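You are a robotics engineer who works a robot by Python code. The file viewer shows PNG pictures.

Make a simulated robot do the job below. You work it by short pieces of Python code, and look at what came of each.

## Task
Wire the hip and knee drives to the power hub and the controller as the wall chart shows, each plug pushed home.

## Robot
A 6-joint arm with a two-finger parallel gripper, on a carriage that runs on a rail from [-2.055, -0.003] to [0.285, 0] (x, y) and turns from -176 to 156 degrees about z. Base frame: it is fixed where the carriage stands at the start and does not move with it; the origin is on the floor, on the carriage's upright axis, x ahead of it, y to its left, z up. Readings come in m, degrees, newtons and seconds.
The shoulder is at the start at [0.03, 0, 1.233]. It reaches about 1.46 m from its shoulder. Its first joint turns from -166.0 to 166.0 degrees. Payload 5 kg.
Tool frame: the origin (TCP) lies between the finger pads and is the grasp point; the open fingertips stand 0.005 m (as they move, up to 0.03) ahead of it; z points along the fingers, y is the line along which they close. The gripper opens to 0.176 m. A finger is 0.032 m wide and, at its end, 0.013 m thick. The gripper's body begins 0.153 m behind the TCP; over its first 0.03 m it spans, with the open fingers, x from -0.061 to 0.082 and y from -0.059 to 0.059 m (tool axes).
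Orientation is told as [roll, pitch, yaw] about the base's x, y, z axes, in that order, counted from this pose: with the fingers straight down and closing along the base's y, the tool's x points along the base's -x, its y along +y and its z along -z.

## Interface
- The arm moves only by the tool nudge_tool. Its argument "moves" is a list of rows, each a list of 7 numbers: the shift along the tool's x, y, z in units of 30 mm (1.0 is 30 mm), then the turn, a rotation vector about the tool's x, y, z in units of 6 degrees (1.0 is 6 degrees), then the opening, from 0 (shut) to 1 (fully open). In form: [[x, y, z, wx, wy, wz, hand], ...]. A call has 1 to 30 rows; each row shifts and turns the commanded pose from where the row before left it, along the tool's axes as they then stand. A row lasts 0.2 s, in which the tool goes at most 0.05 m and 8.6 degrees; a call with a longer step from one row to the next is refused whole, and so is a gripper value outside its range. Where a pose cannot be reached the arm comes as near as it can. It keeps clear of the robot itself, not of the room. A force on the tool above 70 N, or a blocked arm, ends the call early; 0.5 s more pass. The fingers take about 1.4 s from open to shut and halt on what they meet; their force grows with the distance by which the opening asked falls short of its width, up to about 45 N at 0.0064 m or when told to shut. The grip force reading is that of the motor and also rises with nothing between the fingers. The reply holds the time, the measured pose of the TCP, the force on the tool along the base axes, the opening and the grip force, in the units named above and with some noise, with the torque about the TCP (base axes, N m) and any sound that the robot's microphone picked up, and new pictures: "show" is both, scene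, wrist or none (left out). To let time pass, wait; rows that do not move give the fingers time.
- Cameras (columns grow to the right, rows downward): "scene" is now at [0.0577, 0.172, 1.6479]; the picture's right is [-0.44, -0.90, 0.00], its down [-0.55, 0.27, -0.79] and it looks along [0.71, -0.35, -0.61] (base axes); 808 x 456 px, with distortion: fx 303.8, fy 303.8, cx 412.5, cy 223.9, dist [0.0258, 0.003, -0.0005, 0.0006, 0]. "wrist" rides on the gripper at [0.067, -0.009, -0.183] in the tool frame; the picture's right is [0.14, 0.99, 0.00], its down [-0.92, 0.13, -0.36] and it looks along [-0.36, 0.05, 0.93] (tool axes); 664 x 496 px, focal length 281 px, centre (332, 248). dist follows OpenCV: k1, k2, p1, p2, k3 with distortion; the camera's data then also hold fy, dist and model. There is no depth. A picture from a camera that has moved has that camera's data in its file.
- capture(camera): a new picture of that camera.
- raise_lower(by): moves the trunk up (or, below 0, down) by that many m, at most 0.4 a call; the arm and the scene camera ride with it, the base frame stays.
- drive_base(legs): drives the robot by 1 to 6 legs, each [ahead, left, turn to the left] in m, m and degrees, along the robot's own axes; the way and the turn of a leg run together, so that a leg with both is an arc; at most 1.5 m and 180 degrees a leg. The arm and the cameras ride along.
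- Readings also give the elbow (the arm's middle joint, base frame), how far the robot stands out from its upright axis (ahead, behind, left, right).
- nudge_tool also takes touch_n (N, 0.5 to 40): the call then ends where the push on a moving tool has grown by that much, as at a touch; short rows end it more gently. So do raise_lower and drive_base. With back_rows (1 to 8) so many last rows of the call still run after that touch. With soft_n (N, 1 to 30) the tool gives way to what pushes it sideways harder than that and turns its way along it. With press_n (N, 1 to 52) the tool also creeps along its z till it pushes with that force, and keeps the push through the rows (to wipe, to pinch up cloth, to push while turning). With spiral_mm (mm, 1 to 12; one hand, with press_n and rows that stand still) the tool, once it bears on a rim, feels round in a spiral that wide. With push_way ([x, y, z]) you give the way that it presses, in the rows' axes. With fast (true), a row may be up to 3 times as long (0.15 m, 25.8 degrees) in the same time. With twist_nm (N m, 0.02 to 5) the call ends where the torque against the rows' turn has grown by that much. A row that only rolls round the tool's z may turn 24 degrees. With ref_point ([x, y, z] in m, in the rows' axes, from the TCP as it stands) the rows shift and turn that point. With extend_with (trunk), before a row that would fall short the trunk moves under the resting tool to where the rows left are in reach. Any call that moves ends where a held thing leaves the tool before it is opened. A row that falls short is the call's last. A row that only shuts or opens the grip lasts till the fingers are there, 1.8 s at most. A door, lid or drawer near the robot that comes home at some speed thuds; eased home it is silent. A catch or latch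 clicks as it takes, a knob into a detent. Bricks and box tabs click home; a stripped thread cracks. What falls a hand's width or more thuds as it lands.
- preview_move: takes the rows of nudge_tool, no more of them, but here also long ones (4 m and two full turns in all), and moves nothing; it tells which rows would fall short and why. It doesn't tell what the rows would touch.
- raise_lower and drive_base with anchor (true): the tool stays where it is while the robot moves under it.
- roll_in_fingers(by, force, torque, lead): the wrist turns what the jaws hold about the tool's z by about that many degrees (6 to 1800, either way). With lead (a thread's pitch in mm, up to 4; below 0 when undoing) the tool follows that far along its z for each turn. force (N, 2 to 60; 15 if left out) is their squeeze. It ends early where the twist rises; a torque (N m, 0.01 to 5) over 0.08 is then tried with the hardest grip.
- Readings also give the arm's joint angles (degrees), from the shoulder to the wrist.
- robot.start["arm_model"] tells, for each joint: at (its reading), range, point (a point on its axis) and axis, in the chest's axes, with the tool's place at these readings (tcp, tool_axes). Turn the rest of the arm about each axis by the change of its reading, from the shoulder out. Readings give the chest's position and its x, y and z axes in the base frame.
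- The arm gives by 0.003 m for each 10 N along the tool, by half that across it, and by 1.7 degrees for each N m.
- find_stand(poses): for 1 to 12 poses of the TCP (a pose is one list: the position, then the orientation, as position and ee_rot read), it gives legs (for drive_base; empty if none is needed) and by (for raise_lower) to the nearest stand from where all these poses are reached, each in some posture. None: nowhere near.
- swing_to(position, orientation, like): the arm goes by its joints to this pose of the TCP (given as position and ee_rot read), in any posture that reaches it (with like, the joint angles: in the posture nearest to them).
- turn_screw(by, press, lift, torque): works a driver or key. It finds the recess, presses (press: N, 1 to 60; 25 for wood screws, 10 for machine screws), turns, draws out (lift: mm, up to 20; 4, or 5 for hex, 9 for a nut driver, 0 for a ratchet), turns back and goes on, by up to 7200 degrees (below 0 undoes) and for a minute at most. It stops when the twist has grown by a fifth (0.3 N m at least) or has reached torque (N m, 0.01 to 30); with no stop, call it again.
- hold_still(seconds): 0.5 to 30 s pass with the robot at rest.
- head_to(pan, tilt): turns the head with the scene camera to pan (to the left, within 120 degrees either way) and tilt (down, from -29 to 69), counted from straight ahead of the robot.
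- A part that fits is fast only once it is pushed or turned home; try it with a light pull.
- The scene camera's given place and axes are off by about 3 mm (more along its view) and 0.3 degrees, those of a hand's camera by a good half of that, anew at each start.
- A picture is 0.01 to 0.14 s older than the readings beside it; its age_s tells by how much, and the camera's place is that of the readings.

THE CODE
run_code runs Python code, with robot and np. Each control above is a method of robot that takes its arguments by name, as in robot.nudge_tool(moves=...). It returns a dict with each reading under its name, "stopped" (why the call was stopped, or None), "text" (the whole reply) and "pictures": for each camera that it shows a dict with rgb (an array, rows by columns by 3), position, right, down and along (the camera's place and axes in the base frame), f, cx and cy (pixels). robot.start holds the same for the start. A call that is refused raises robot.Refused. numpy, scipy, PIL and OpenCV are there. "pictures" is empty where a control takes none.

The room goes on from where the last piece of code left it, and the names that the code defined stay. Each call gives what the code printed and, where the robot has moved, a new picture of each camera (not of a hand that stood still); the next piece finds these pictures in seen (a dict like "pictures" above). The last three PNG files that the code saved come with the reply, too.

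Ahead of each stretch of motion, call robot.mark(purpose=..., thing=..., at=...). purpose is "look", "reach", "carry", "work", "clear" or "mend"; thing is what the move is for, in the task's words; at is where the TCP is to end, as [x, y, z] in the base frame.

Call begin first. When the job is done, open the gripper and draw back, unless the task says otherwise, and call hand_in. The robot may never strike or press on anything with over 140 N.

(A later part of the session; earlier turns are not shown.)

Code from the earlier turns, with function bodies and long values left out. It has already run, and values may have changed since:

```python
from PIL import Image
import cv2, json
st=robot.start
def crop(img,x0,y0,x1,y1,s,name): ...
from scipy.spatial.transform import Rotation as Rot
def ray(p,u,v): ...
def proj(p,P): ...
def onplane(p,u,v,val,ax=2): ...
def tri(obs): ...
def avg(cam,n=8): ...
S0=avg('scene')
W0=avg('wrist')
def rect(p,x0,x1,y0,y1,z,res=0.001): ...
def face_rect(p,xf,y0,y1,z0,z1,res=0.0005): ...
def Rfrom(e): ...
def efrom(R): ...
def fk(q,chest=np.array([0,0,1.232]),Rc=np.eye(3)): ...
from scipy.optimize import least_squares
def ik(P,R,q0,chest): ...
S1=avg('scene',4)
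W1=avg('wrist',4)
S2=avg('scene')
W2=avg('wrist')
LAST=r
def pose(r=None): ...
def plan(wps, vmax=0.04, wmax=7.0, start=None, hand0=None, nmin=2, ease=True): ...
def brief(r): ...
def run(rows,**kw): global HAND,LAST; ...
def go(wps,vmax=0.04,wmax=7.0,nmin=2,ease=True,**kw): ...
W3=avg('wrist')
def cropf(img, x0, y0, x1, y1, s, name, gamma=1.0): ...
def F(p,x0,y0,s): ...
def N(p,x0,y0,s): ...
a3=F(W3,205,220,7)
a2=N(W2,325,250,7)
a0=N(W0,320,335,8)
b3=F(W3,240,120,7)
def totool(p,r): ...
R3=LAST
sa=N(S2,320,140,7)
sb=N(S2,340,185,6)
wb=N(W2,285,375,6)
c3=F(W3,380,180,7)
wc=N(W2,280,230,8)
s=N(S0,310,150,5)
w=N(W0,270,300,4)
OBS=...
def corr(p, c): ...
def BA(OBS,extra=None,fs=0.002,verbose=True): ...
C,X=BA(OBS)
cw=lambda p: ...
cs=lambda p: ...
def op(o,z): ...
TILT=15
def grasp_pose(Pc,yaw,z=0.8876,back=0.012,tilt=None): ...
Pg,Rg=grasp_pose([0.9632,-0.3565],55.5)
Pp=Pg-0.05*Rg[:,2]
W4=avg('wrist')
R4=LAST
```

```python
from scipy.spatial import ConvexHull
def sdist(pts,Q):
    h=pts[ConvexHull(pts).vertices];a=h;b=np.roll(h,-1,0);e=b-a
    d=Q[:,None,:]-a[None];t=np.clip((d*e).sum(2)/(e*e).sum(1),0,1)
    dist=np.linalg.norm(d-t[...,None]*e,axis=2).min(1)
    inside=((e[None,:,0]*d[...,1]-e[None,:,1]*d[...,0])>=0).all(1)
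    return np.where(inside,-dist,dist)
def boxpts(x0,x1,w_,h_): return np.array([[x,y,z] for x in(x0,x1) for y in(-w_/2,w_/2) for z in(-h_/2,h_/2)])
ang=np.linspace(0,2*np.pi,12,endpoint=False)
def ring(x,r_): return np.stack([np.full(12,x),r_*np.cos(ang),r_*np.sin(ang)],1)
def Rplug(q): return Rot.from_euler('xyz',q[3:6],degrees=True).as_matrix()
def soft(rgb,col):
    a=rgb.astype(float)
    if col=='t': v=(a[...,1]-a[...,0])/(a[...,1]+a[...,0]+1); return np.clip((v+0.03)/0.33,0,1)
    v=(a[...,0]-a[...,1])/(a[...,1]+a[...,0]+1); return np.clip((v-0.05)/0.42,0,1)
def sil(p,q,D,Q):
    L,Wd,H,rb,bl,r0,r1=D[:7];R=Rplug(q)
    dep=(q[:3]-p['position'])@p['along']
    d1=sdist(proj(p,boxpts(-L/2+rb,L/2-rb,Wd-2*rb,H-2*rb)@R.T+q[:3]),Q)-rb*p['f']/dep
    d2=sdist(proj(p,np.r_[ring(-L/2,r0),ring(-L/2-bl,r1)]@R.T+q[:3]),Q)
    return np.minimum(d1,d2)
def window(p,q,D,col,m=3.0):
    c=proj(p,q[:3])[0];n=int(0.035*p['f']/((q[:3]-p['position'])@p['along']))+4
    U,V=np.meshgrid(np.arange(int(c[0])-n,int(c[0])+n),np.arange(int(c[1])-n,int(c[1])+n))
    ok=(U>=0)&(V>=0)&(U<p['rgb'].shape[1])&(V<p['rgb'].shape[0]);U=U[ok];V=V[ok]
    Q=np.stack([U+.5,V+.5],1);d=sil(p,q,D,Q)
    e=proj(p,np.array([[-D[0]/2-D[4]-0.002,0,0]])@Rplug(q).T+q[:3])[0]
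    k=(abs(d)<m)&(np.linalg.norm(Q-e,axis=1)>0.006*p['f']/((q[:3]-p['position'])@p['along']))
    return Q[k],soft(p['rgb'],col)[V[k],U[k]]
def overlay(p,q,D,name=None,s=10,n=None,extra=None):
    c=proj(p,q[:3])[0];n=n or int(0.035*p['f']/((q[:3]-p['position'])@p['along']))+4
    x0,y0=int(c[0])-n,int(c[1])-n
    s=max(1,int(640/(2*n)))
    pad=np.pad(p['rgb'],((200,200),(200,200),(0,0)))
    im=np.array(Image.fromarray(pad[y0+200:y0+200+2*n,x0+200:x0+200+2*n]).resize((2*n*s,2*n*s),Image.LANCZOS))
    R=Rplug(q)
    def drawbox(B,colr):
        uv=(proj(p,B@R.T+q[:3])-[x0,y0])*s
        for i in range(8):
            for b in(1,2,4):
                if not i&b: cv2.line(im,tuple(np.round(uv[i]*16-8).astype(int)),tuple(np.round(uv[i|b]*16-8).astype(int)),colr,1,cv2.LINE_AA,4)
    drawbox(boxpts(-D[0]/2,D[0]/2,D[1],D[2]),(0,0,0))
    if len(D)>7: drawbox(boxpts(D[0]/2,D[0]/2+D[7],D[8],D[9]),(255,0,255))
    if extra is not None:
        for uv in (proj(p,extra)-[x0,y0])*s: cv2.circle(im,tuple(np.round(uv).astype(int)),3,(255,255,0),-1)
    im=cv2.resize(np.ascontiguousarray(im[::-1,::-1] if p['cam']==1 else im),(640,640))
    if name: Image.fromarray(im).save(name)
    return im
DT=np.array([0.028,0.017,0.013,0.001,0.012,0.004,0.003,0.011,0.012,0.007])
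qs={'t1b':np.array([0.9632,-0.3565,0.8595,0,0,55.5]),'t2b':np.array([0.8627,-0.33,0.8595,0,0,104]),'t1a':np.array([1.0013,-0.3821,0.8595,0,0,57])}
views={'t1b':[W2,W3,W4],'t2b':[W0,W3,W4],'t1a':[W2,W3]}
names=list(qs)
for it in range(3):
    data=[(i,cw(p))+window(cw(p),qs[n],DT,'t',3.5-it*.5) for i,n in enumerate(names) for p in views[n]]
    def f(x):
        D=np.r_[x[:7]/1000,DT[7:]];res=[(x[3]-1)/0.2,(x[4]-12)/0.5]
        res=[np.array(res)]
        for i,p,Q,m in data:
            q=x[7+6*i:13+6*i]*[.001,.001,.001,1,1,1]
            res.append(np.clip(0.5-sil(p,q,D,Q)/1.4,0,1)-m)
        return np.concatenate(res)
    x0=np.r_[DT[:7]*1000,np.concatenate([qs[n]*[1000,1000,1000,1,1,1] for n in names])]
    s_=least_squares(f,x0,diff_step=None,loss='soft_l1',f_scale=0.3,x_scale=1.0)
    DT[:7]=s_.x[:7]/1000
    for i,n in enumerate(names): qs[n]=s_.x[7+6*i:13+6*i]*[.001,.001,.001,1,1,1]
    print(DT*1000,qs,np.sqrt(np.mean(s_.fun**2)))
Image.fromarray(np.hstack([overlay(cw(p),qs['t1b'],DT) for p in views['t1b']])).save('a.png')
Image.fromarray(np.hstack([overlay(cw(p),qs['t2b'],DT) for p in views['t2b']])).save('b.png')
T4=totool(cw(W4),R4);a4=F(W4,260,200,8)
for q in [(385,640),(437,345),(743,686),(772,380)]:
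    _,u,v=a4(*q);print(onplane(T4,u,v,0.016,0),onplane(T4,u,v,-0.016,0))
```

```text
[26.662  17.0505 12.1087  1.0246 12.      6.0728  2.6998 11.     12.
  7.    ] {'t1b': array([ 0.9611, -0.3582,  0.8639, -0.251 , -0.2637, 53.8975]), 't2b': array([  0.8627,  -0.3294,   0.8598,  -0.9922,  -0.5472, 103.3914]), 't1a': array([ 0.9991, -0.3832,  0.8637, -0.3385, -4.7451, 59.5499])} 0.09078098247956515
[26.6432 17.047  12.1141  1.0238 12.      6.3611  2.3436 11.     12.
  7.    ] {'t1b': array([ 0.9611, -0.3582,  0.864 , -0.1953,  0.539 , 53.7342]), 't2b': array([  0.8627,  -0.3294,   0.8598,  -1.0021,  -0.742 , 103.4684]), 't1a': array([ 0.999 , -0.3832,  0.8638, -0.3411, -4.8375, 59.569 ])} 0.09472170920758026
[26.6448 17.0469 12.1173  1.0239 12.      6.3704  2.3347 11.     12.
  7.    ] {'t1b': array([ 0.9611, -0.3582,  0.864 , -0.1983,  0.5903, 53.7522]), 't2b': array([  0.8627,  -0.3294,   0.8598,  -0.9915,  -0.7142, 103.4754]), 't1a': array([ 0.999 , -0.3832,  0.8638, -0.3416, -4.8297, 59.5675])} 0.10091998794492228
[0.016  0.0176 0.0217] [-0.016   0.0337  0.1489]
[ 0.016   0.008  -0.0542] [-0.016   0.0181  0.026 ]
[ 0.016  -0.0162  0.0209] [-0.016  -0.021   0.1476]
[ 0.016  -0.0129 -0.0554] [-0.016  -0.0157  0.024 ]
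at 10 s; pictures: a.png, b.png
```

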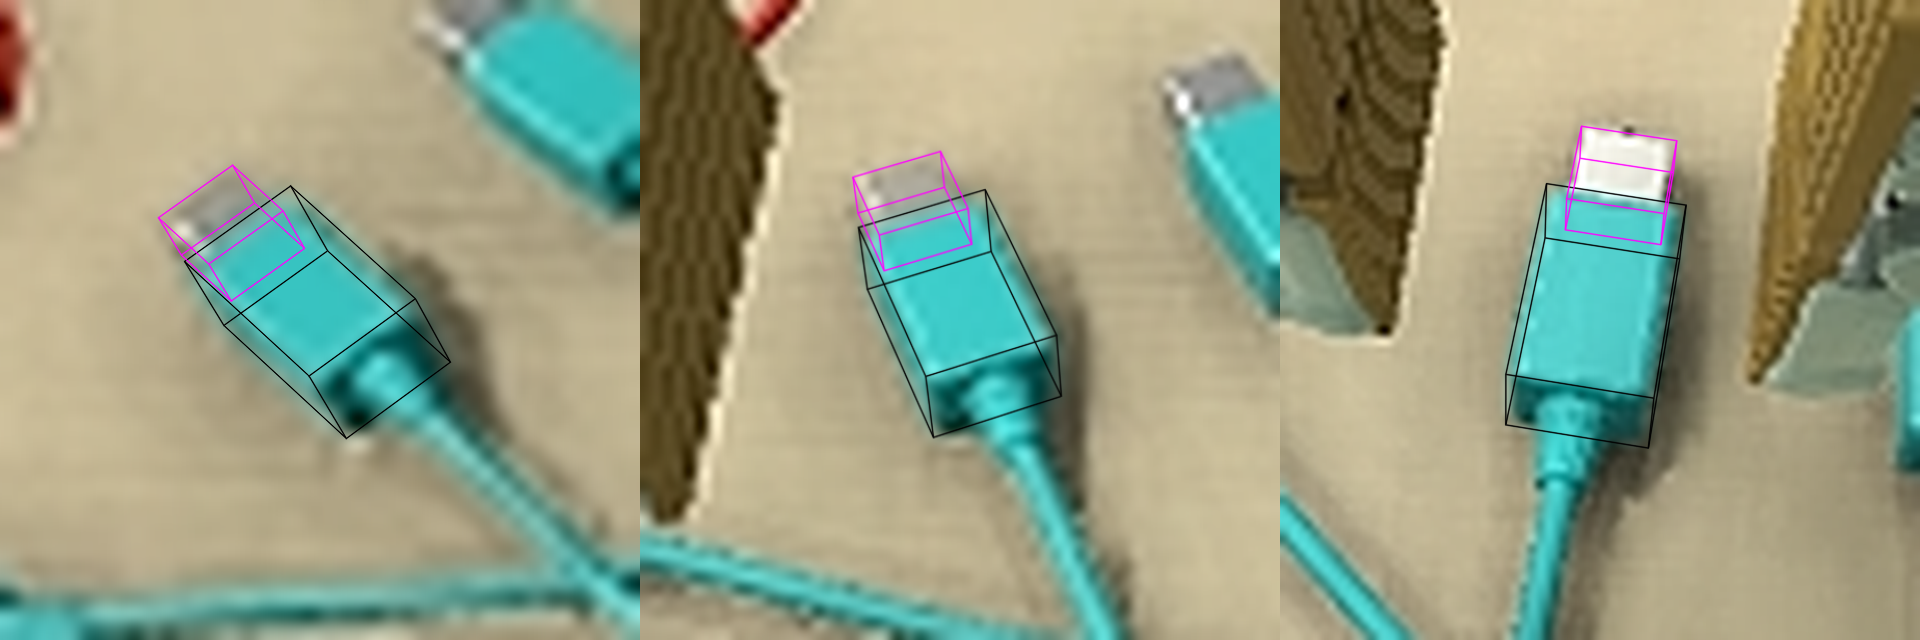

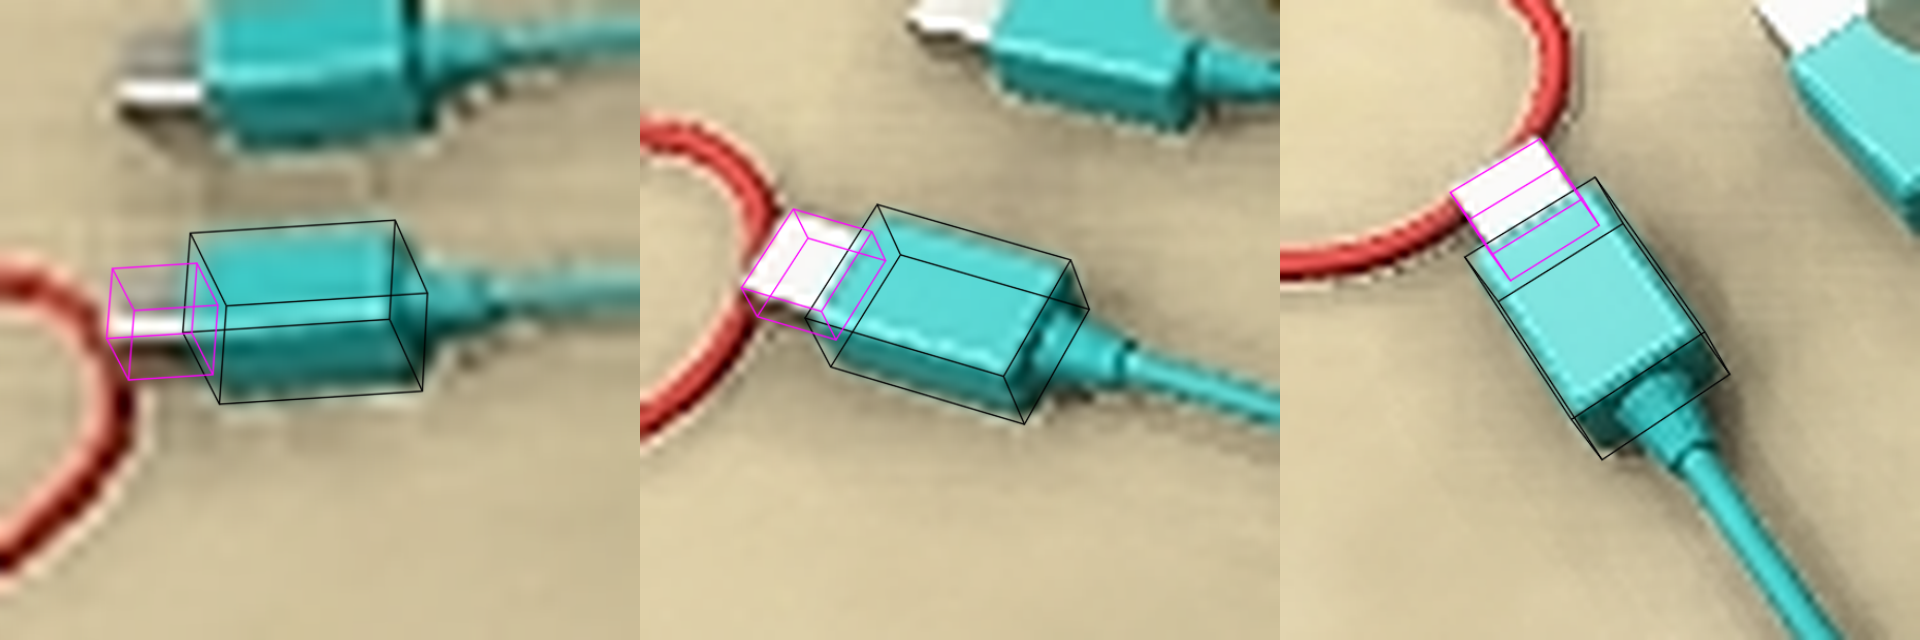

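```python
rs=[robot.capture(camera='wrist') for i in range(6)]
print(rs[0].keys())
for r_ in rs: print(r_['pictures']['wrist']['position'],r_['pictures']['wrist']['along'],r_.get('position'),r_.get('ee_rot'))
crop(W4['rgb'],0,100,240,360,5,'a.png')
crop(W4['rgb'],260,0,420,190,6,'b.png')
crop(W4['rgb'],230,310,350,410,8,'c.png')
```

```text
dict_keys(['stopped', 'text', 'taken', 'pictures'])
[ 0.893  -0.4748  1.0947] [ 0.2879  0.5111 -0.8098] None None
[ 0.893  -0.4748  1.0947] [ 0.2879  0.5111 -0.8098] None None
[ 0.893  -0.4748  1.0947] [ 0.2879  0.5111 -0.8098] None None
[ 0.893  -0.4748  1.0947] [ 0.2879  0.5111 -0.8098] None None
[ 0.893  -0.4748  1.0947] [ 0.2879  0.5111 -0.8098] None None
[ 0.893  -0.4748  1.0947] [ 0.2879  0.5111 -0.8098] None None
at 10 s; pictures: a.png, b.png, c.png
```

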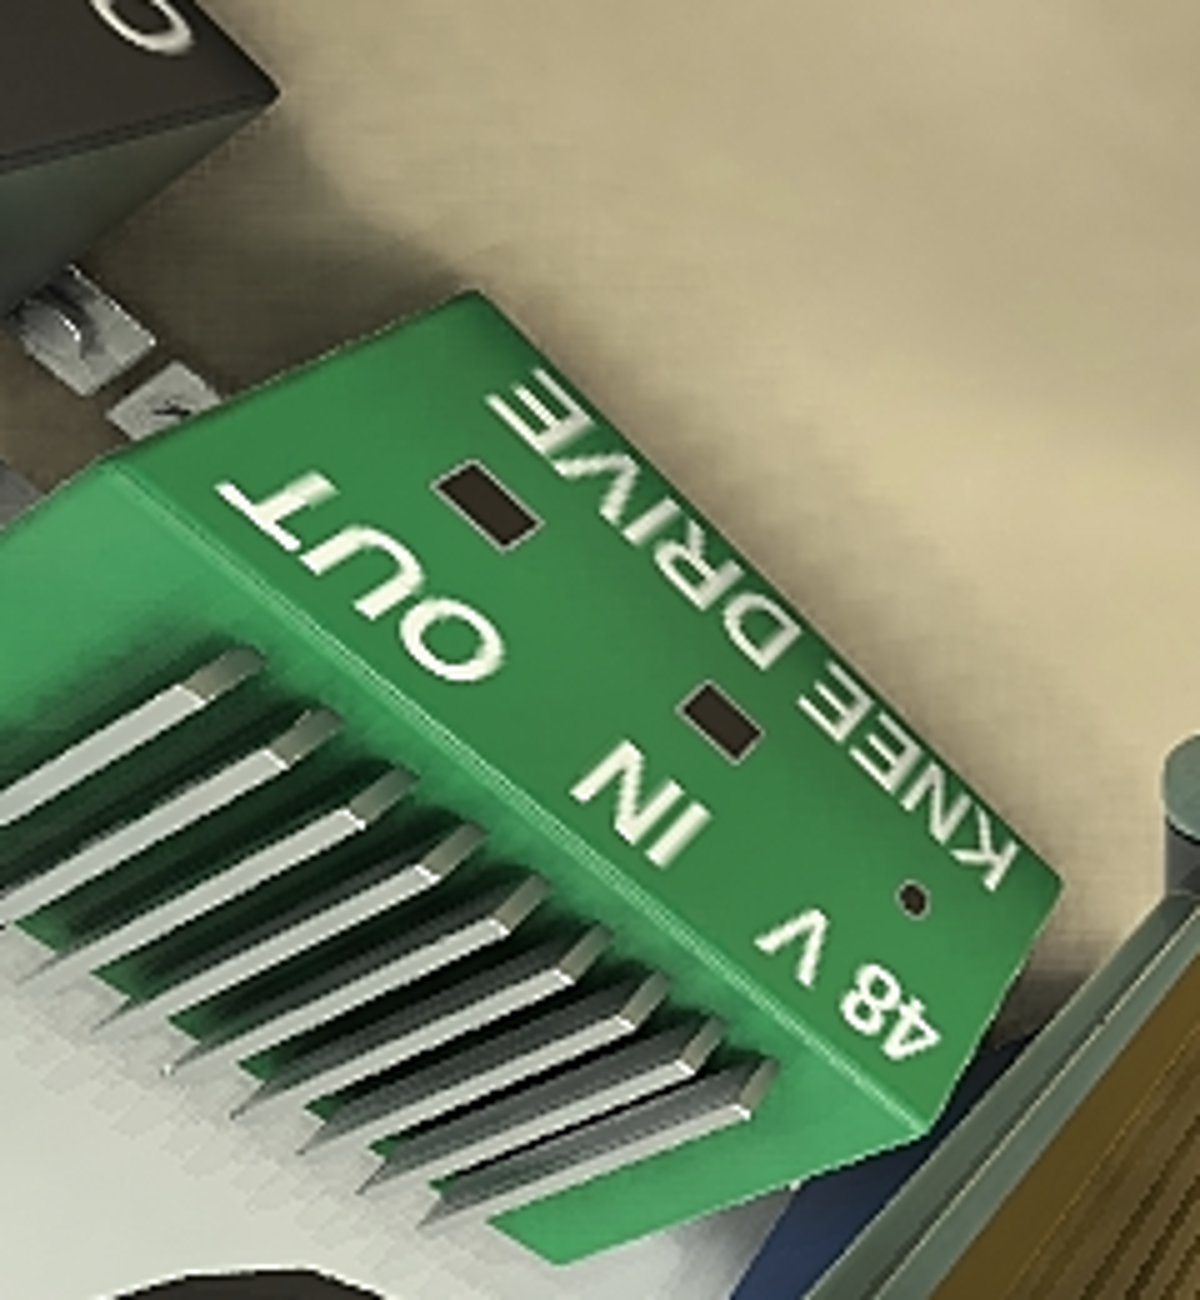

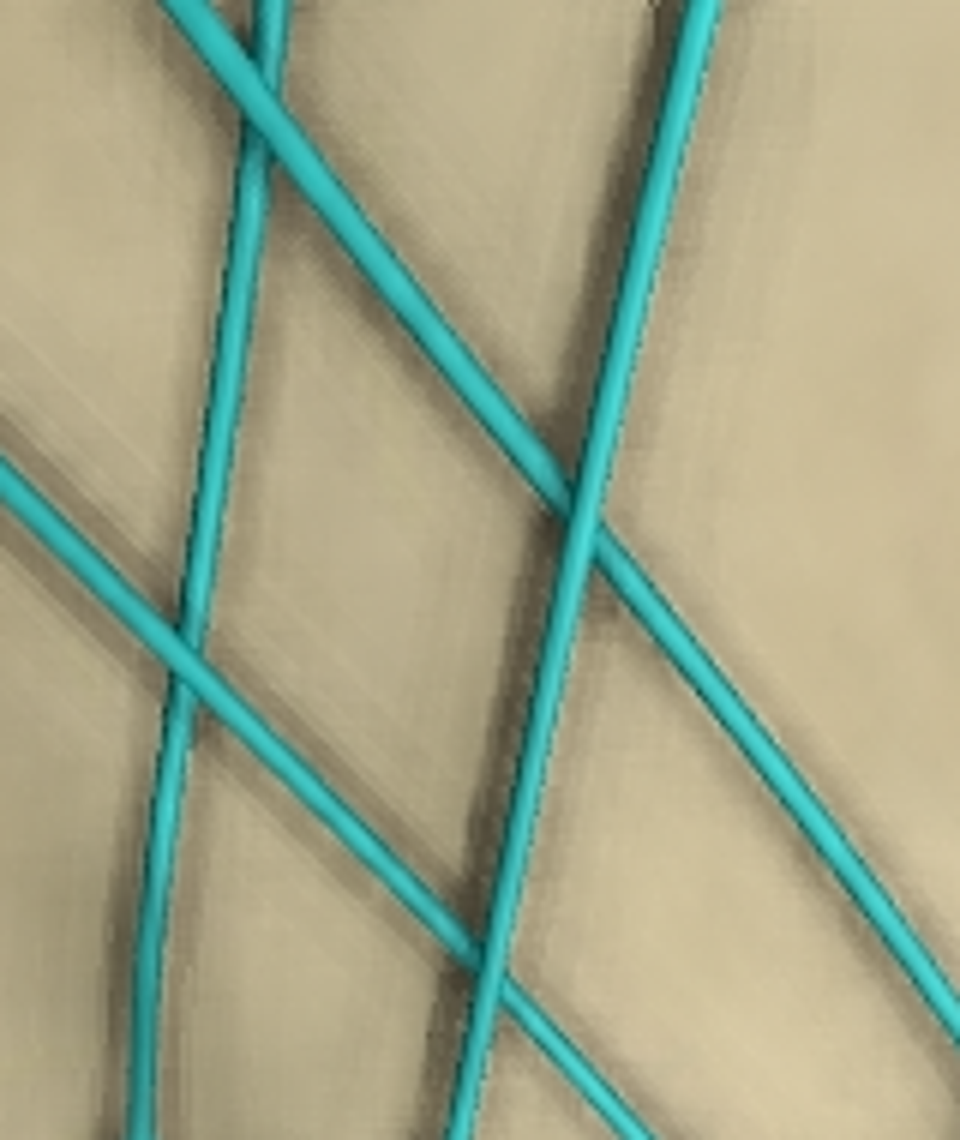

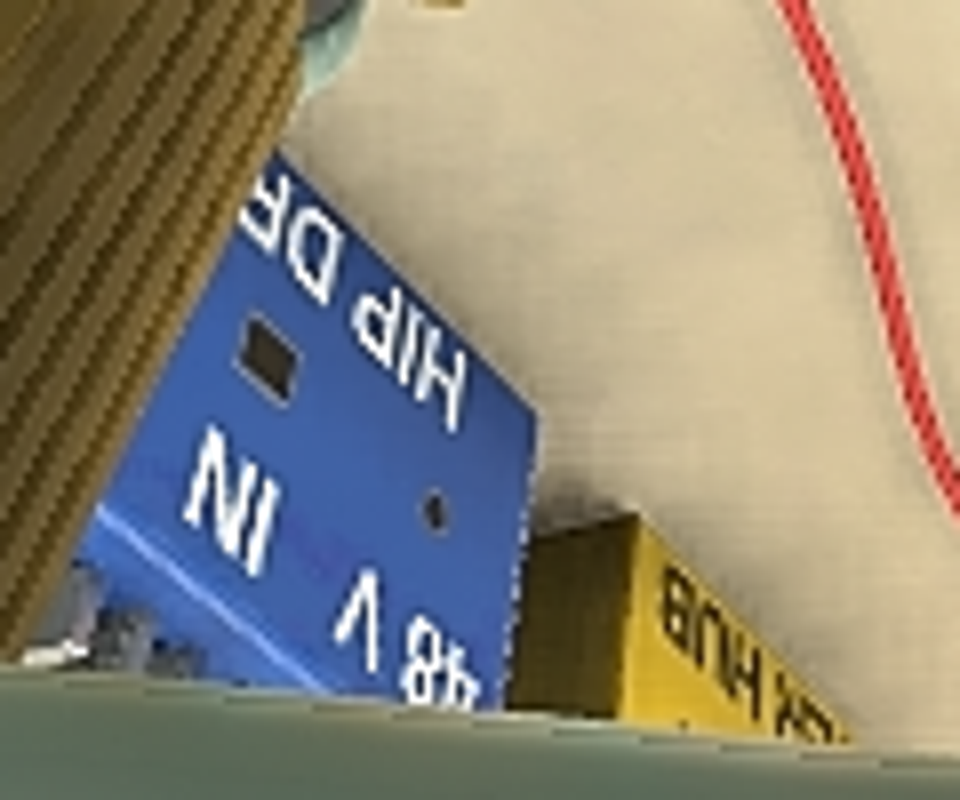

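```python
d4=N(W4,0,100,5);e4=N(W4,230,310,8)
for k in('X1','X2','X3','X4'): OBS.pop(k,None)
OBS['kOUT'].append(d4(487,505));OBS['kIN'].append(d4(721,722));OBS['k48'].append(d4(913,900))
OBS['hIN'].append(e4(268,360));OBS['h48'].append(e4(434,512))
OBS['g_bl'].append(d4(1064,881));OBS['b_bl'].append(e4(538,408))
OBS['g_br']=[d4(475,288),N(W2,285,375,6)(495,98),s(652,220)]
OBS['c_bl']=[d4(281,94),sa(1088,277),wb(397,88),s(686,210)]
MOUNTS=[totool(W0,st),totool(W3,R3),totool(W4,R4)]
def mount():
    m={k:np.mean([q[k] for q in MOUNTS],0) for k in('position','right','down','along')}
    B=np.stack([m['right'],m['down'],m['along']],1);U,_,Vt=np.linalg.svd(B);m['right'],m['down'],m['along']=(U@Vt).T
    m.update(f=W0['f'],cx=332.,cy=248.,cam=1);return m
def toolpose(p):
    m=mount();Bm=np.stack([m['right'],m['down'],m['along']],1);B=np.stack([p['right'],p['down'],p['along']],1)
    U,_,Vt=np.linalg.svd(B@Bm.T);R=U@Vt
    return p['position']-R@m['position'],R
print(mount())
FO=[((820/4,180+100/4),[0.0155,-0.0882,0.005]),((826/4,180+272/4),[-0.0155,-0.0882,0.005]),((420+152/4,220+75/4),[0.0155,0.0882,0.005]),((420+100/4,220+230/4),[-0.0155,0.0882,0.005])]
def extra(X,C):
    m=corr(mount(),C[1]);res=[(proj(m,np.array(P))[0]-uv)/0.7 for uv,P in FO]
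    zs=np.array([X[k][2] for k in('h48','hIN','hOUT','k48','kIN','kOUT','cL','cR')]);xs=np.array([X[k][0] for k in('h48','hIN','hOUT','k48','kIN','kOUT','cL','cR')])
    res+= [(zs-zs.mean())/0.0003,(xs-xs.mean())/0.0005]
    return np.concatenate(res)
C,X=BA(OBS,extra)
print(extra(X,C)[:8])
T4=corr(mount(),C[1])
for q in [(385,640),(437,345),(743,686),(772,380)]:
    _,u,v=a4(*q);print(onplane(T4,u,v,0.0155,0),onplane(T4,u,v,-0.0155,0))
```

```text
{'position': array([ 0.0677, -0.0089, -0.1825]), 'right': array([ 0.1379,  0.9905, -0.0011]), 'down': array([-0.9229,  0.128 , -0.3632]), 'along': array([-0.3596,  0.0511,  0.9317]), 'f': 280.6, 'cx': 332.0, 'cy': 248.0, 'cam': 1}
rms 0.24818755945788698
[[-0.3501  0.072   0.0564]
 [-0.0545 -0.0175  0.2258]] [[-0.3693  2.481  -2.3158 -0.4603]
 [-0.1445 -1.3224 -0.9561 -0.104 ]]
h48 [ 1.1249 -0.18    0.8847] [[-0.1, 0.2], [0.1, -0.3], [-0.2, 0.1], [-0.0, 0.2]]
hIN [ 1.1249 -0.2296  0.8847] [[-0.0, -0.2], [-0.0, -0.4], [0.1, 0.2], [-0.2, -0.1], [-0.0, -0.0]]
hOUT [ 1.125  -0.2796  0.8847] [[0.2, -0.1], [0.2, -0.3], [0.1, 0.1], [0.1, -0.2]]
k48 [ 1.1249 -0.3742  0.8847] [[0.0, -0.2], [0.5, -0.3], [-0.1, 0.0], [-0.2, 0.0]]
kIN [ 1.1248 -0.424   0.8847] [[-0.0, -0.0], [0.3, -0.3], [0.2, 0.2], [-0.1, 0.0], [-0.3, -0.0]]
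kOUT [ 1.1248 -0.4739  0.8847] [[-0.0, -0.1], [0.4, -0.4], [0.0, -0.0], [0.1, -0.0], [-0.3, 0.1]]
cL [ 1.1248 -0.5738  0.8847] [[-0.1, -0.0], [-0.0, 0.2]]
cR [ 1.125  -0.6348  0.8848] [[0.1, -0.2], [0.3, -0.4], [-0.1, 0.1]]
b_bl [ 1.126  -0.1522  0.8496] [[-0.1, 0.3], [0.1, -0.1], [-0.6, -0.1], [0.3, 0.4], [-0.0, 0.7]]
b_br [ 1.1253 -0.3083  0.8509] [[-0.2, -0.0], [-0.0, -0.2], [0.1, 0.1], [0.1, -0.2]]
g_bl [ 1.1237 -0.347   0.8521] [[-0.1, 0.0], [0.5, 0.2], [-1.3, -0.1], [0.3, 0.1], [0.0, 0.2]]
c_br [ 1.1259 -0.6686  0.8513] [[0.2, -0.2], [0.2, -0.2], [-0.2, 0.3], [-0.2, -0.0]]
corner [ 0.7906 -0.7033  0.8475] [[-0.0, 0.3], [-0.2, -0.0], [0.2, 0.5], [0.4, 0.4]]
g_br [ 1.124  -0.5029  0.8519] [[0.1, 0.0], [-0.1, 0.1], [0.1, -0.2]]
c_bl [ 1.1248 -0.5392  0.8512] [[-0.1, -0.3], [-0.6, 0.2], [0.6, 0.2], [-0.4, 0.1]]
[ 0.5679  1.1541  0.1857 -0.0155 -1.1929 -0.3285 -0.0302 -0.4791]
[0.0155 0.0174 0.0314] [-0.0155  0.0328  0.1551]
[ 0.0155  0.0075 -0.048 ] [-0.0155  0.0171  0.0299]
[ 0.0155 -0.0178  0.031 ] [-0.0155 -0.0228  0.1544]
[ 0.0155 -0.0143 -0.0491] [-0.0155 -0.0172  0.0281]
at 10 s; pictures: none, as the robot has not moved
```

```python
ZT=0.850
cc=lambda p:corr(p,C[p['cam']])
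def fitplug(views,q0,D,col,prior=None,its=3,free=None):
    # prior: (mean(6), sigma(6)) in m / deg
    q=np.array(q0,float);sc=np.array([1000,1000,1000,1,1,1.])
    for it in range(its):
        data=[(p,)+window(p,q,D,col,[5,3,2.5,2.5][it]) for p in views]
        def f(x):
            res=[np.clip(0.5-sil(p,x/sc,D,Q)/[3,1.4,1.4,1.4][it],0,1)-m for p,Q,m in data]
            if prior is not None: res.append((x/sc-prior[0])/prior[1]*0.2)
            return np.concatenate(res)
        s_=least_squares(f,q*sc,loss='soft_l1',f_scale=0.3);q=s_.x/sc
    return q,np.sqrt(np.mean(s_.fun**2))
for n,v in [('t1b',[W2,W3,W4]),('t1b',[W2,W3,W4,S2]),('t2b',[W0,W3,W4]),('t2b',[W0,W3,W4,S2]),('t1a',[W2,W3,S2])]:
    q0=qs[n]+[0,-0.003,-0.004,0,0,0]
    print(n,len(v),fitplug([cc(p) for p in v],q0,DT,'t'))
```

```text
t1b 3 (array([ 0.9623, -0.3585,  0.8579, -1.0673, -1.3366, 53.3497]), np.float64(0.11540083770875585))
t1b 4 (array([ 0.9625, -0.3582,  0.8572, -1.6521, -2.3622, 53.4403]), np.float64(0.16973271052409453))
t2b 3 (array([  0.8626,  -0.3299,   0.8551,  -0.6713,  -1.8104, 103.4245]), np.float64(0.11423671288999095))
t2b 4 (array([  0.8626,  -0.33  ,   0.8552,  -0.2281,  -2.0026, 103.567 ]), np.float64(0.12477053804898013))
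t1a 3 (array([ 1.0023, -0.3829,  0.8553, -0.6263, -8.4924, 61.1177]), np.float64(0.1642505237016169))
at 10 s; pictures: none, as the robot has not moved
```

```python
flat=lambda q,z:(np.r_[q[:2],z,0,0,q[5]],np.array([1,1,0.0002,0.3,0.3,100]))
q,e=fitplug([cc(W4)],[0.9625,-0.3582,0.856,0,0,53.5],DT,'t',flat(qs['t1b'],0.856));print(q,e)
Qtab=q.copy()
Pg,Rg=grasp_pose(q,q[5],z=0.8848,back=0.0134)
def cur():
    p=robot.capture(camera='wrist')['pictures']['wrist'];return toolpose(p)
h=0.032/0.1763
run(plan([(Pg-0.012*Rg[:,2],Rg,h)],vmax=0.015,start=cur()))
run(plan([(Pg,Rg,h)],vmax=0.004,start=cur(),ease=False),touch_n=4)
W5=avg('wrist',4);W5['cam']=1;MOUNTS.append(totool(W5,LAST))
print(toolpose(W5)[0],efrom(toolpose(W5)[1]),Pg)
q5,e=fitplug([cc(W5)],q,DT,'t',flat(q,0.856));print(q5,e)
cropf(W5['rgb'],270,200,400,320,8,'a.png')
```

```text
[ 0.9629 -0.3576  0.8564 -1.0091 -0.2591 53.0736] 0.11160298632504614
{'t': 11.4, 'position': [0.9535, -0.3708, 0.8963], 'ee_rot': [0.0, -15.5, 53.5], 'force': [0.0, -0.2, -0.4], 'moment': [0.01, -0.02, 0.02], 'finger_gap': 0.0323, 'gripper_force': 0.1, 'stopped': None} q [33.3, 39.9, 0.0, 97.2, 22.5, 44.2, -103.1]
  >> joints allow a turn about the tool's z of: [270.0, -70.0]
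{'t': 12.6, 'position': [0.9544, -0.3691, 0.8848], 'ee_rot': [-0.1, -15.0, 52.9], 'force': [0.0, 0.7, -0.1], 'moment': [0.01, 0.02, 0.02], 'finger_gap': 0.0323, 'gripper_force': 0.1, 'stopped': None} q [33.0, 40.6, 0.0, 97.7, 22.3, 42.8, -102.5]
  >> joints allow a turn about the tool's z of: [270.0, -70.0]
[ 0.9547 -0.3695  0.8846] [ -0.2208 -14.874   52.9337] [ 0.9548 -0.3683  0.8848]
[ 0.9617 -0.36    0.8592 -2.9347 -0.3388 52.3637] 0.20304350869501633
at 13 s; pictures: scene, wrist, a.png
```

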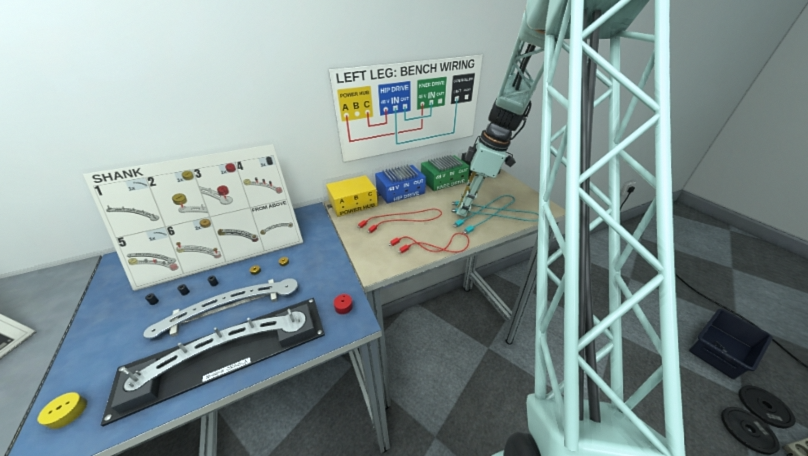

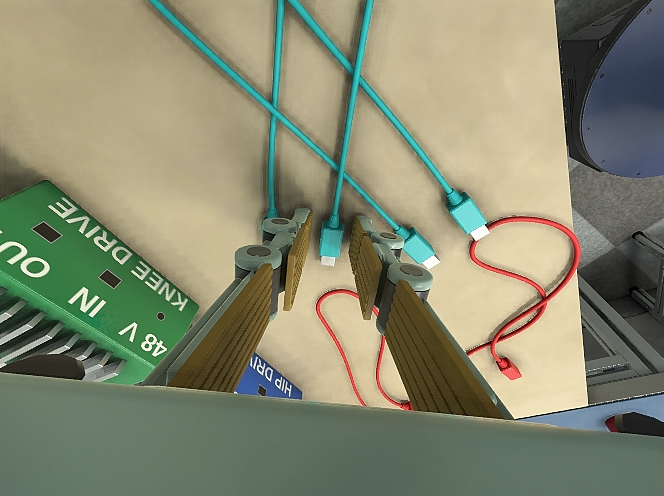

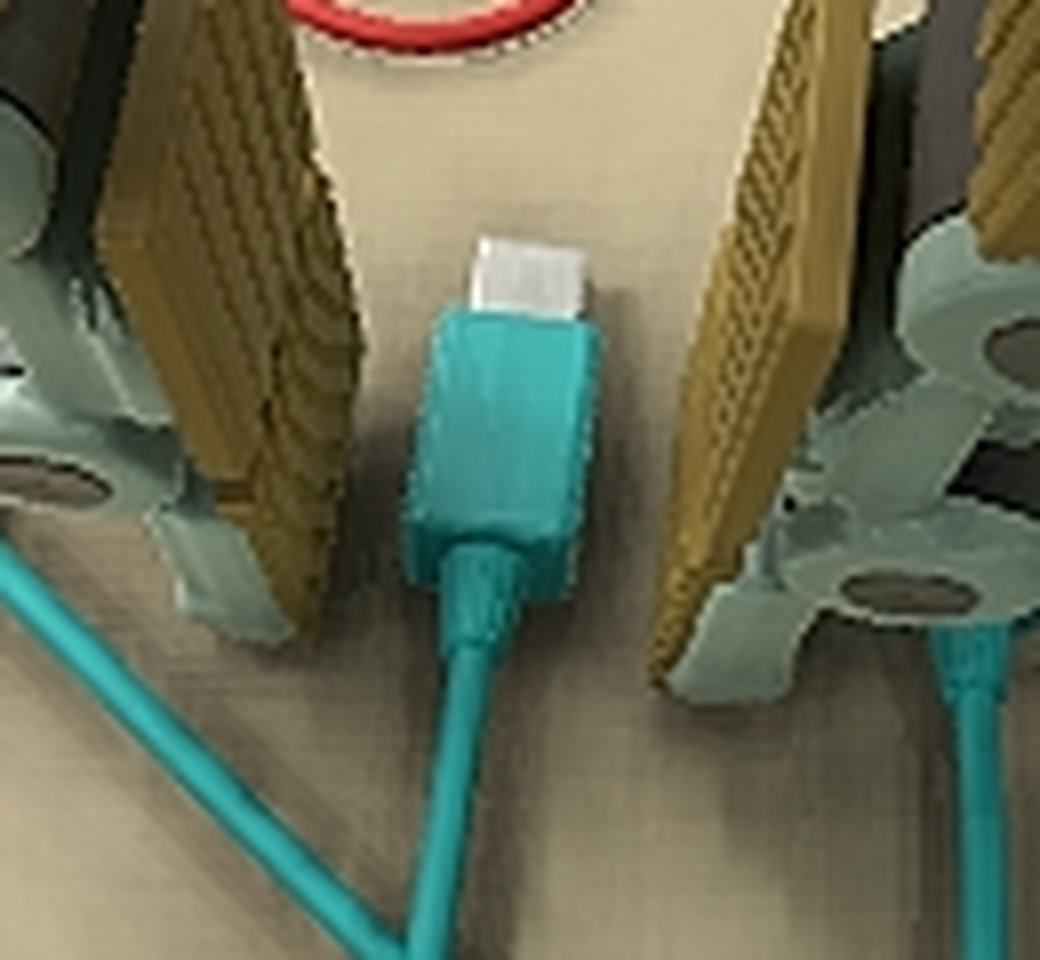

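```python
run([[0,0,0,0,0,0,0.0]])
W6=avg('wrist',4);W6['cam']=1;MOUNTS.append(totool(W6,LAST))
print(toolpose(W6)[0],efrom(toolpose(W6)[1]))
cropf(W6['rgb'],285,205,385,305,10,'a.png')
```

```text
{'t': 13.4, 'position': [0.9544, -0.369, 0.8849], 'ee_rot': [-0.1, -15.0, 52.9], 'force': [-0.7, -0.5, -0.1], 'moment': [0.01, 0.03, -0.02], 'finger_gap': 0.0168, 'gripper_force': 44.5, 'stopped': None} q [33.0, 40.6, 0.0, 97.7, 22.3, 42.8, -102.5]
  >> mean force: [-0.48, -0.09, 0.28]
  >> joints allow a turn about the tool's z of: [270.0, -70.0]
[ 0.9545 -0.3693  0.8848] [ -0.2005 -14.9007  52.9249]
at 13 s; pictures: scene, wrist, a.png
```

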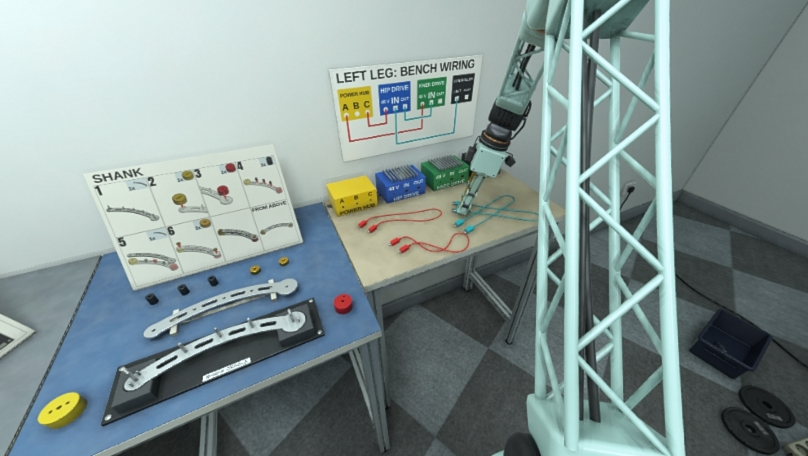

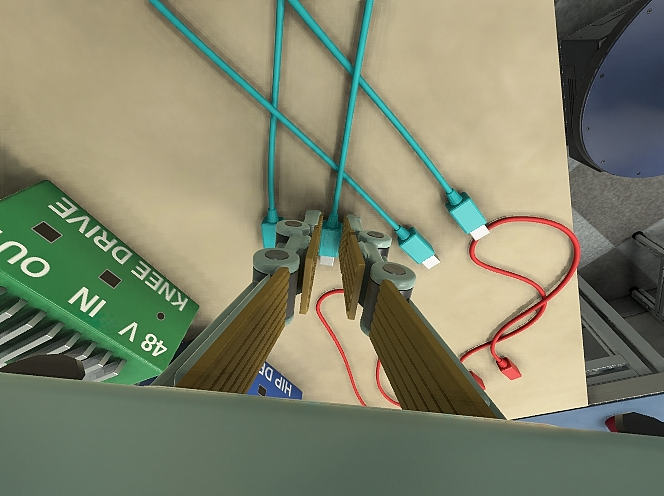

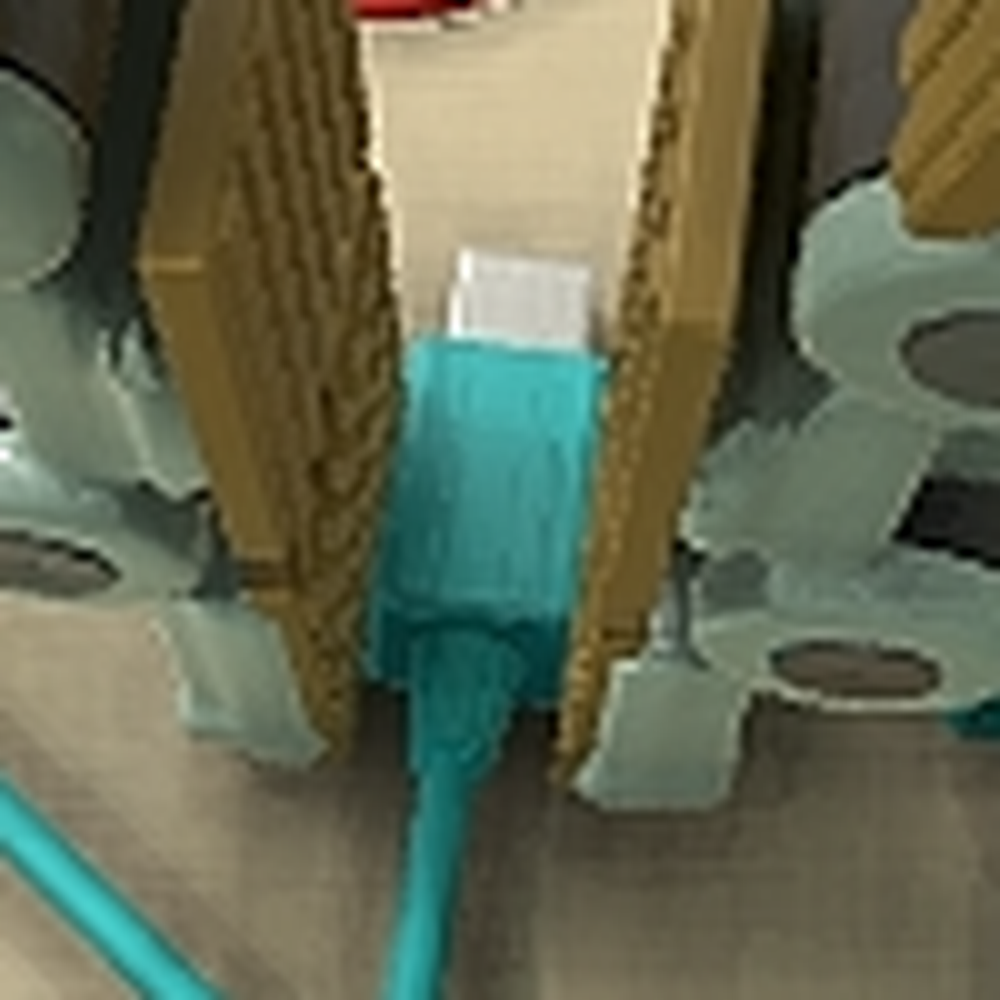

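```python
def opc(o,val,ax=2): return onplane(cc(o[0]),o[1],o[2],val,ax)
a6=F(W6,285,205,10)
P6,R6=toolpose(W6)
tipc=[opc(a6(*q),0.8595) for q in[(457,250),(592,268)]];bod=[opc(a6(*q),0.862) for q in[(412,338),(607,365),(378,600),(570,627)]]
print(tipc,np.linalg.norm(tipc[0]-tipc[1]),bod)
a=np.array([np.cos(np.radians(52.9)),np.sin(np.radians(52.9)),0])
print('along',[(p-P6)@a for p in tipc+bod],'side',[(p-P6)@R6[:,1] for p in tipc+bod])
tipw=np.mean(tipc,0);tipw[2]=0.856
TIP=R6.T@(tipw-P6);print('tip in tool',TIP)
RP=R6.T@Rot.from_euler('z',52.9,degrees=True).as_matrix()  # plug axes in tool
XF=1.125;ZS=0.8847
SY=dict(cL=-0.5738,hIN=-0.2296,hOUT=-0.2796,kIN=-0.424,k48=-0.3742,h48=-0.18)
Ri=Rfrom([0,-TILT,0])
def tcp_for(tipw,R=None): 
    R=Ri if R is None else R
    return np.array(tipw)-R@TIP
Pt=tcp_for([XF-0.02,SY['cL'],ZS]);print(Pt)
robot.mark(purpose="carry",thing="teal lead's plug to controller LEFT",at=tcp_for([XF,SY['cL'],ZS]).tolist())
rows=plan([(P6+[0.004,-0.004,0.04],R6,0),([1.02,-0.48,0.965],Rfrom([0,-TILT,22]),0),(Pt+[-0.008,0.008,0.014],Rfrom([0,-TILT,2]),0),(Pt,Ri,0)],vmax=0.028,wmax=6,start=(P6,R6))
print(len(rows));run(rows)
W7=avg('wrist',6);W7['cam']=1;MOUNTS.append(totool(W7,LAST))
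print(toolpose(W7)[0],efrom(toolpose(W7)[1]))
cropf(W7['rgb'],285,175,385,305,9,'a.png',0.8)
```

```text
[array([ 0.9734, -0.3352,  0.8595]), array([ 0.9826, -0.3423,  0.8595])] 0.011602454295140546 [array([ 0.9644, -0.3434,  0.862 ]), array([ 0.9772, -0.3533,  0.862 ]), array([ 0.9498, -0.3644,  0.862 ]), array([ 0.9616, -0.3735,  0.862 ])]
along [np.float64(0.03863243864606581), np.float64(0.038502254974028406), np.float64(0.026692844550658446), np.float64(0.02644577253796302), np.float64(0.0011000673951225709), np.float64(0.000928008910283899)] side [np.float64(0.005682961329362214), np.float64(-0.005918755640500826), np.float64(0.007881977708077807), np.float64(-0.008252736140251732), np.float64(0.0068348432903694), np.float64(-0.008016606081211658)]
tip in tool [-0.0299 -0.0001  0.0377]
[ 1.0664 -0.5737  0.9134]
13
{'t': 16.5, 'position': [1.0683, -0.5738, 0.9128], 'ee_rot': [-0.1, -14.9, -0.1], 'force': [-0.4, -0.1, 0.7], 'moment': [-0.01, -0.01, -0.01], 'finger_gap': 0.0168, 'gripper_force': 44.6, 'stopped': None} q [37.3, 49.8, 0.0, 72.5, 12.3, 46.5, -44.8]
  >> joints allow a turn about the tool's z of: [210.0, -120.0]
[ 1.0665 -0.5739  0.9125] [  0.0195 -14.9483  -0.1084]
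at 16 s; pictures: scene, wrist, a.png
```

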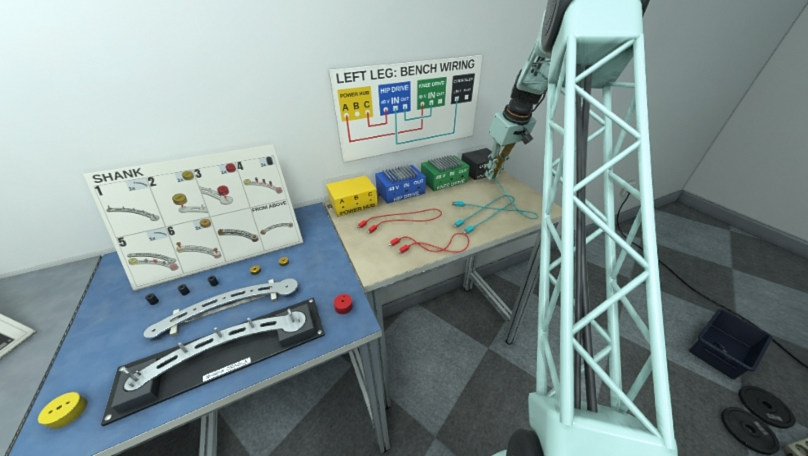

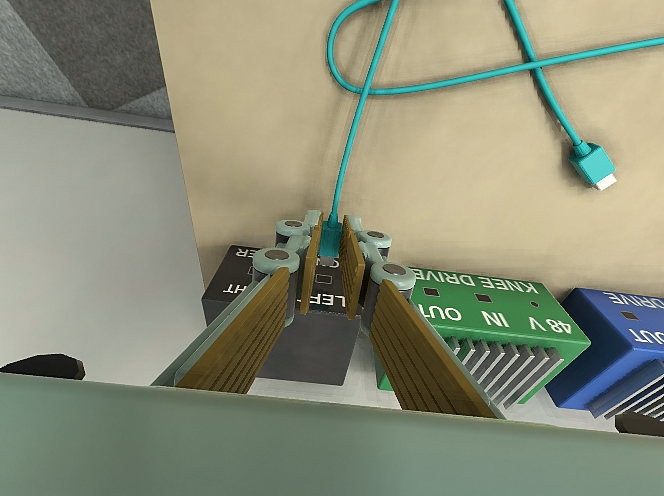

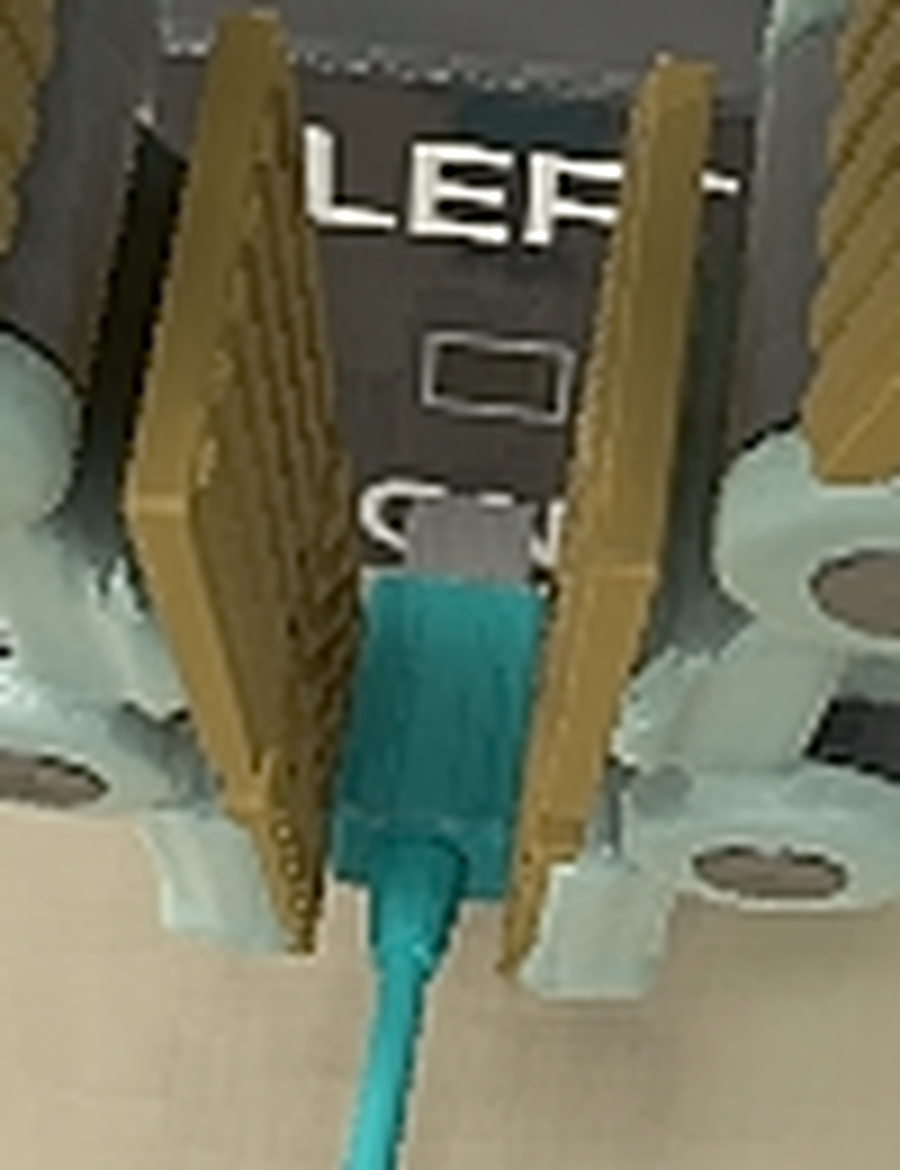

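```python
def sock_obs(p,P,rect_=True,show=None):
    pc=cc(p);res=0.0002;n=60
    im=face_rect(pc,P[0],P[1]-n*res,P[1]+n*res,P[2]-n*res,P[2]+n*res,res)[:2*n,:2*n].astype(float)
    ys=P[1]+n*res-np.arange(2*n)*res;zs=P[2]+n*res-np.arange(2*n)*res
    # centre of point symmetry
    best=None;g=im
    hw,hh=(42,32) if rect_ else (24,24)
    from scipy.ndimage import map_coordinates
    I,J=np.meshgrid(np.arange(-hh,hh+1),np.arange(-hw,hw+1),indexing='ij')
    def smp(c,sg): return np.stack([map_coordinates(g[...,k],[c[0]+sg*I,c[1]+sg*J],order=1,mode='nearest') for k in range(3)])
    def cost(c):
        a_,b_=smp(c,1),smp(c,-1);a_=a_-a_.mean((1,2),keepdims=True);b_=b_-b_.mean((1,2),keepdims=True)
        return -(a_*b_).sum()/np.sqrt((a_*a_).sum()*(b_*b_).sum())
    cands=[(cost((n+i,n+j)),n+i,n+j) for i in range(-16,17,2) for j in range(-12,13,2)]
    from scipy.optimize import minimize
    c0=min(cands)[1:]
    o=minimize(cost,np.array(c0,float),method='Nelder-Mead',options=dict(xatol=0.02,initial_simplex=np.array(c0)+np.array([[0,0],[1,0],[0,1.]])))
    Q=np.array([P[0],P[1]+n*res-o.x[1]*res,P[2]+n*res-o.x[0]*res]);u,v=proj(pc,Q)[0]
    if show is not None:
        v_=cv2.resize(im.astype(np.uint8),None,fx=2,fy=2);cv2.circle(v_,(int(o.x[1]*2+1),int(o.x[0]*2+1)),2,(255,0,0),-1);show.append(v_)
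    return (p,u,v),Q,-o.fun
sh=[]
for p,ks in [(W7,['cL','kOUT','kIN','k48','hOUT']),(W5,['kOUT','kIN','k48'])]:
    for k in ks:
        o,Q,sc_=sock_obs(p,X[k],'48' not in k,sh);print(k,Q,round(sc_,2));OBS[k].append(o)
Image.fromarray(np.hstack(sh)).save('a.png')
a7=F(W7,285,175,9)
print([opc(a7(*q),1.125,0) for q in [(428,337),(571,350),(562,420),(424,405)]])
C,X=BA(OBS,extra)
P7,R7=toolpose(W7)
print('tip now',P7+R7@TIP)
```

```text
cL [ 1.1248 -0.5745  0.883 ] 0.83
kOUT [ 1.1248 -0.4745  0.8832] 0.93
kIN [ 1.1248 -0.4247  0.8832] 0.9
k48 [ 1.1249 -0.3749  0.8832] 0.91
hOUT [ 1.125  -0.28    0.8832] 0.95
kOUT [ 1.1248 -0.4742  0.8851] 0.98
kIN [ 1.1248 -0.4244  0.885 ] 0.99
k48 [ 1.1249 -0.3744  0.8848] 0.89
[array([ 1.125 , -0.5673,  0.8875]), array([ 1.125 , -0.5815,  0.888 ]), array([ 1.125 , -0.5815,  0.8776]), array([ 1.125 , -0.5672,  0.8774])]
rms 0.2772467015874777
[[-0.3665  0.0759  0.0987]
 [ 0.0898  0.0207  0.3767]] [[-0.8347  2.6446 -2.8624 -0.585 ]
 [ 0.1051 -0.4165 -0.934  -1.0069]]
h48 [ 1.1253 -0.1795  0.884 ] [[-0.1, 0.2], [0.0, -0.4], [-0.0, -0.1], [-0.1, 0.1]]
hIN [ 1.1253 -0.2292  0.884 ] [[-0.1, -0.1], [-0.1, -0.5], [0.3, 0.0], [-0.3, -0.1], [-0.1, -0.0]]
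hOUT [ 1.1255 -0.2795  0.8839] [[0.2, -0.1], [-0.1, -0.4], [0.1, -0.0], [0.1, -0.2], [0.1, -0.1]]
k48 [ 1.1254 -0.3741  0.8839] [[0.0, -0.2], [0.3, -0.3], [-0.0, -0.0], [-0.5, -0.1], [0.4, 0.2], [0.1, -0.3]]
kIN [ 1.1253 -0.4241  0.8839] [[-0.1, -0.0], [0.1, -0.2], [0.1, 0.2], [-0.1, -0.0], [-0.6, -0.1], [0.3, 0.3], [0.4, -0.4]]
kOUT [ 1.1252 -0.4741  0.884 ] [[-0.0, -0.1], [0.1, -0.2], [-0.0, 0.1], [0.1, -0.1], [-0.7, 0.1], [0.0, 0.4], [0.7, -0.3]]
cL [ 1.1248 -0.5741  0.8838] [[-0.0, 0.0], [-0.1, 0.2], [-0.0, 0.4]]
cR [ 1.1253 -0.6349  0.8839] [[0.1, -0.2], [0.2, -0.2], [-0.1, 0.3]]
b_bl [ 1.1263 -0.1518  0.8492] [[-0.1, 0.3], [-0.0, -0.1], [-0.4, -0.3], [0.3, 0.3], [-0.1, 0.8]]
b_br [ 1.1255 -0.3081  0.8503] [[-0.2, -0.0], [-0.1, -0.2], [0.2, -0.0], [0.1, -0.2]]
g_bl [ 1.1237 -0.3468  0.8515] [[-0.1, 0.0], [0.4, 0.2], [-1.2, -0.2], [0.4, 0.1], [0.0, 0.2]]
c_br [ 1.1258 -0.6688  0.8501] [[0.2, -0.2], [0.2, -0.2], [-0.2, 0.3], [-0.1, 0.0]]
corner [ 0.7902 -0.7031  0.8468] [[-0.1, 0.3], [-0.3, -0.0], [0.3, 0.5], [0.5, 0.4]]
g_br [ 1.1241 -0.5031  0.8511] [[0.1, 0.0], [-0.2, 0.1], [0.1, -0.2]]
c_bl [ 1.1249 -0.5395  0.8504] [[-0.1, -0.3], [-0.5, 0.2], [0.5, 0.2], [-0.4, 0.1]]
tip now [ 1.1051 -0.5741  0.8837]
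at 16 s; pictures: a.png
```

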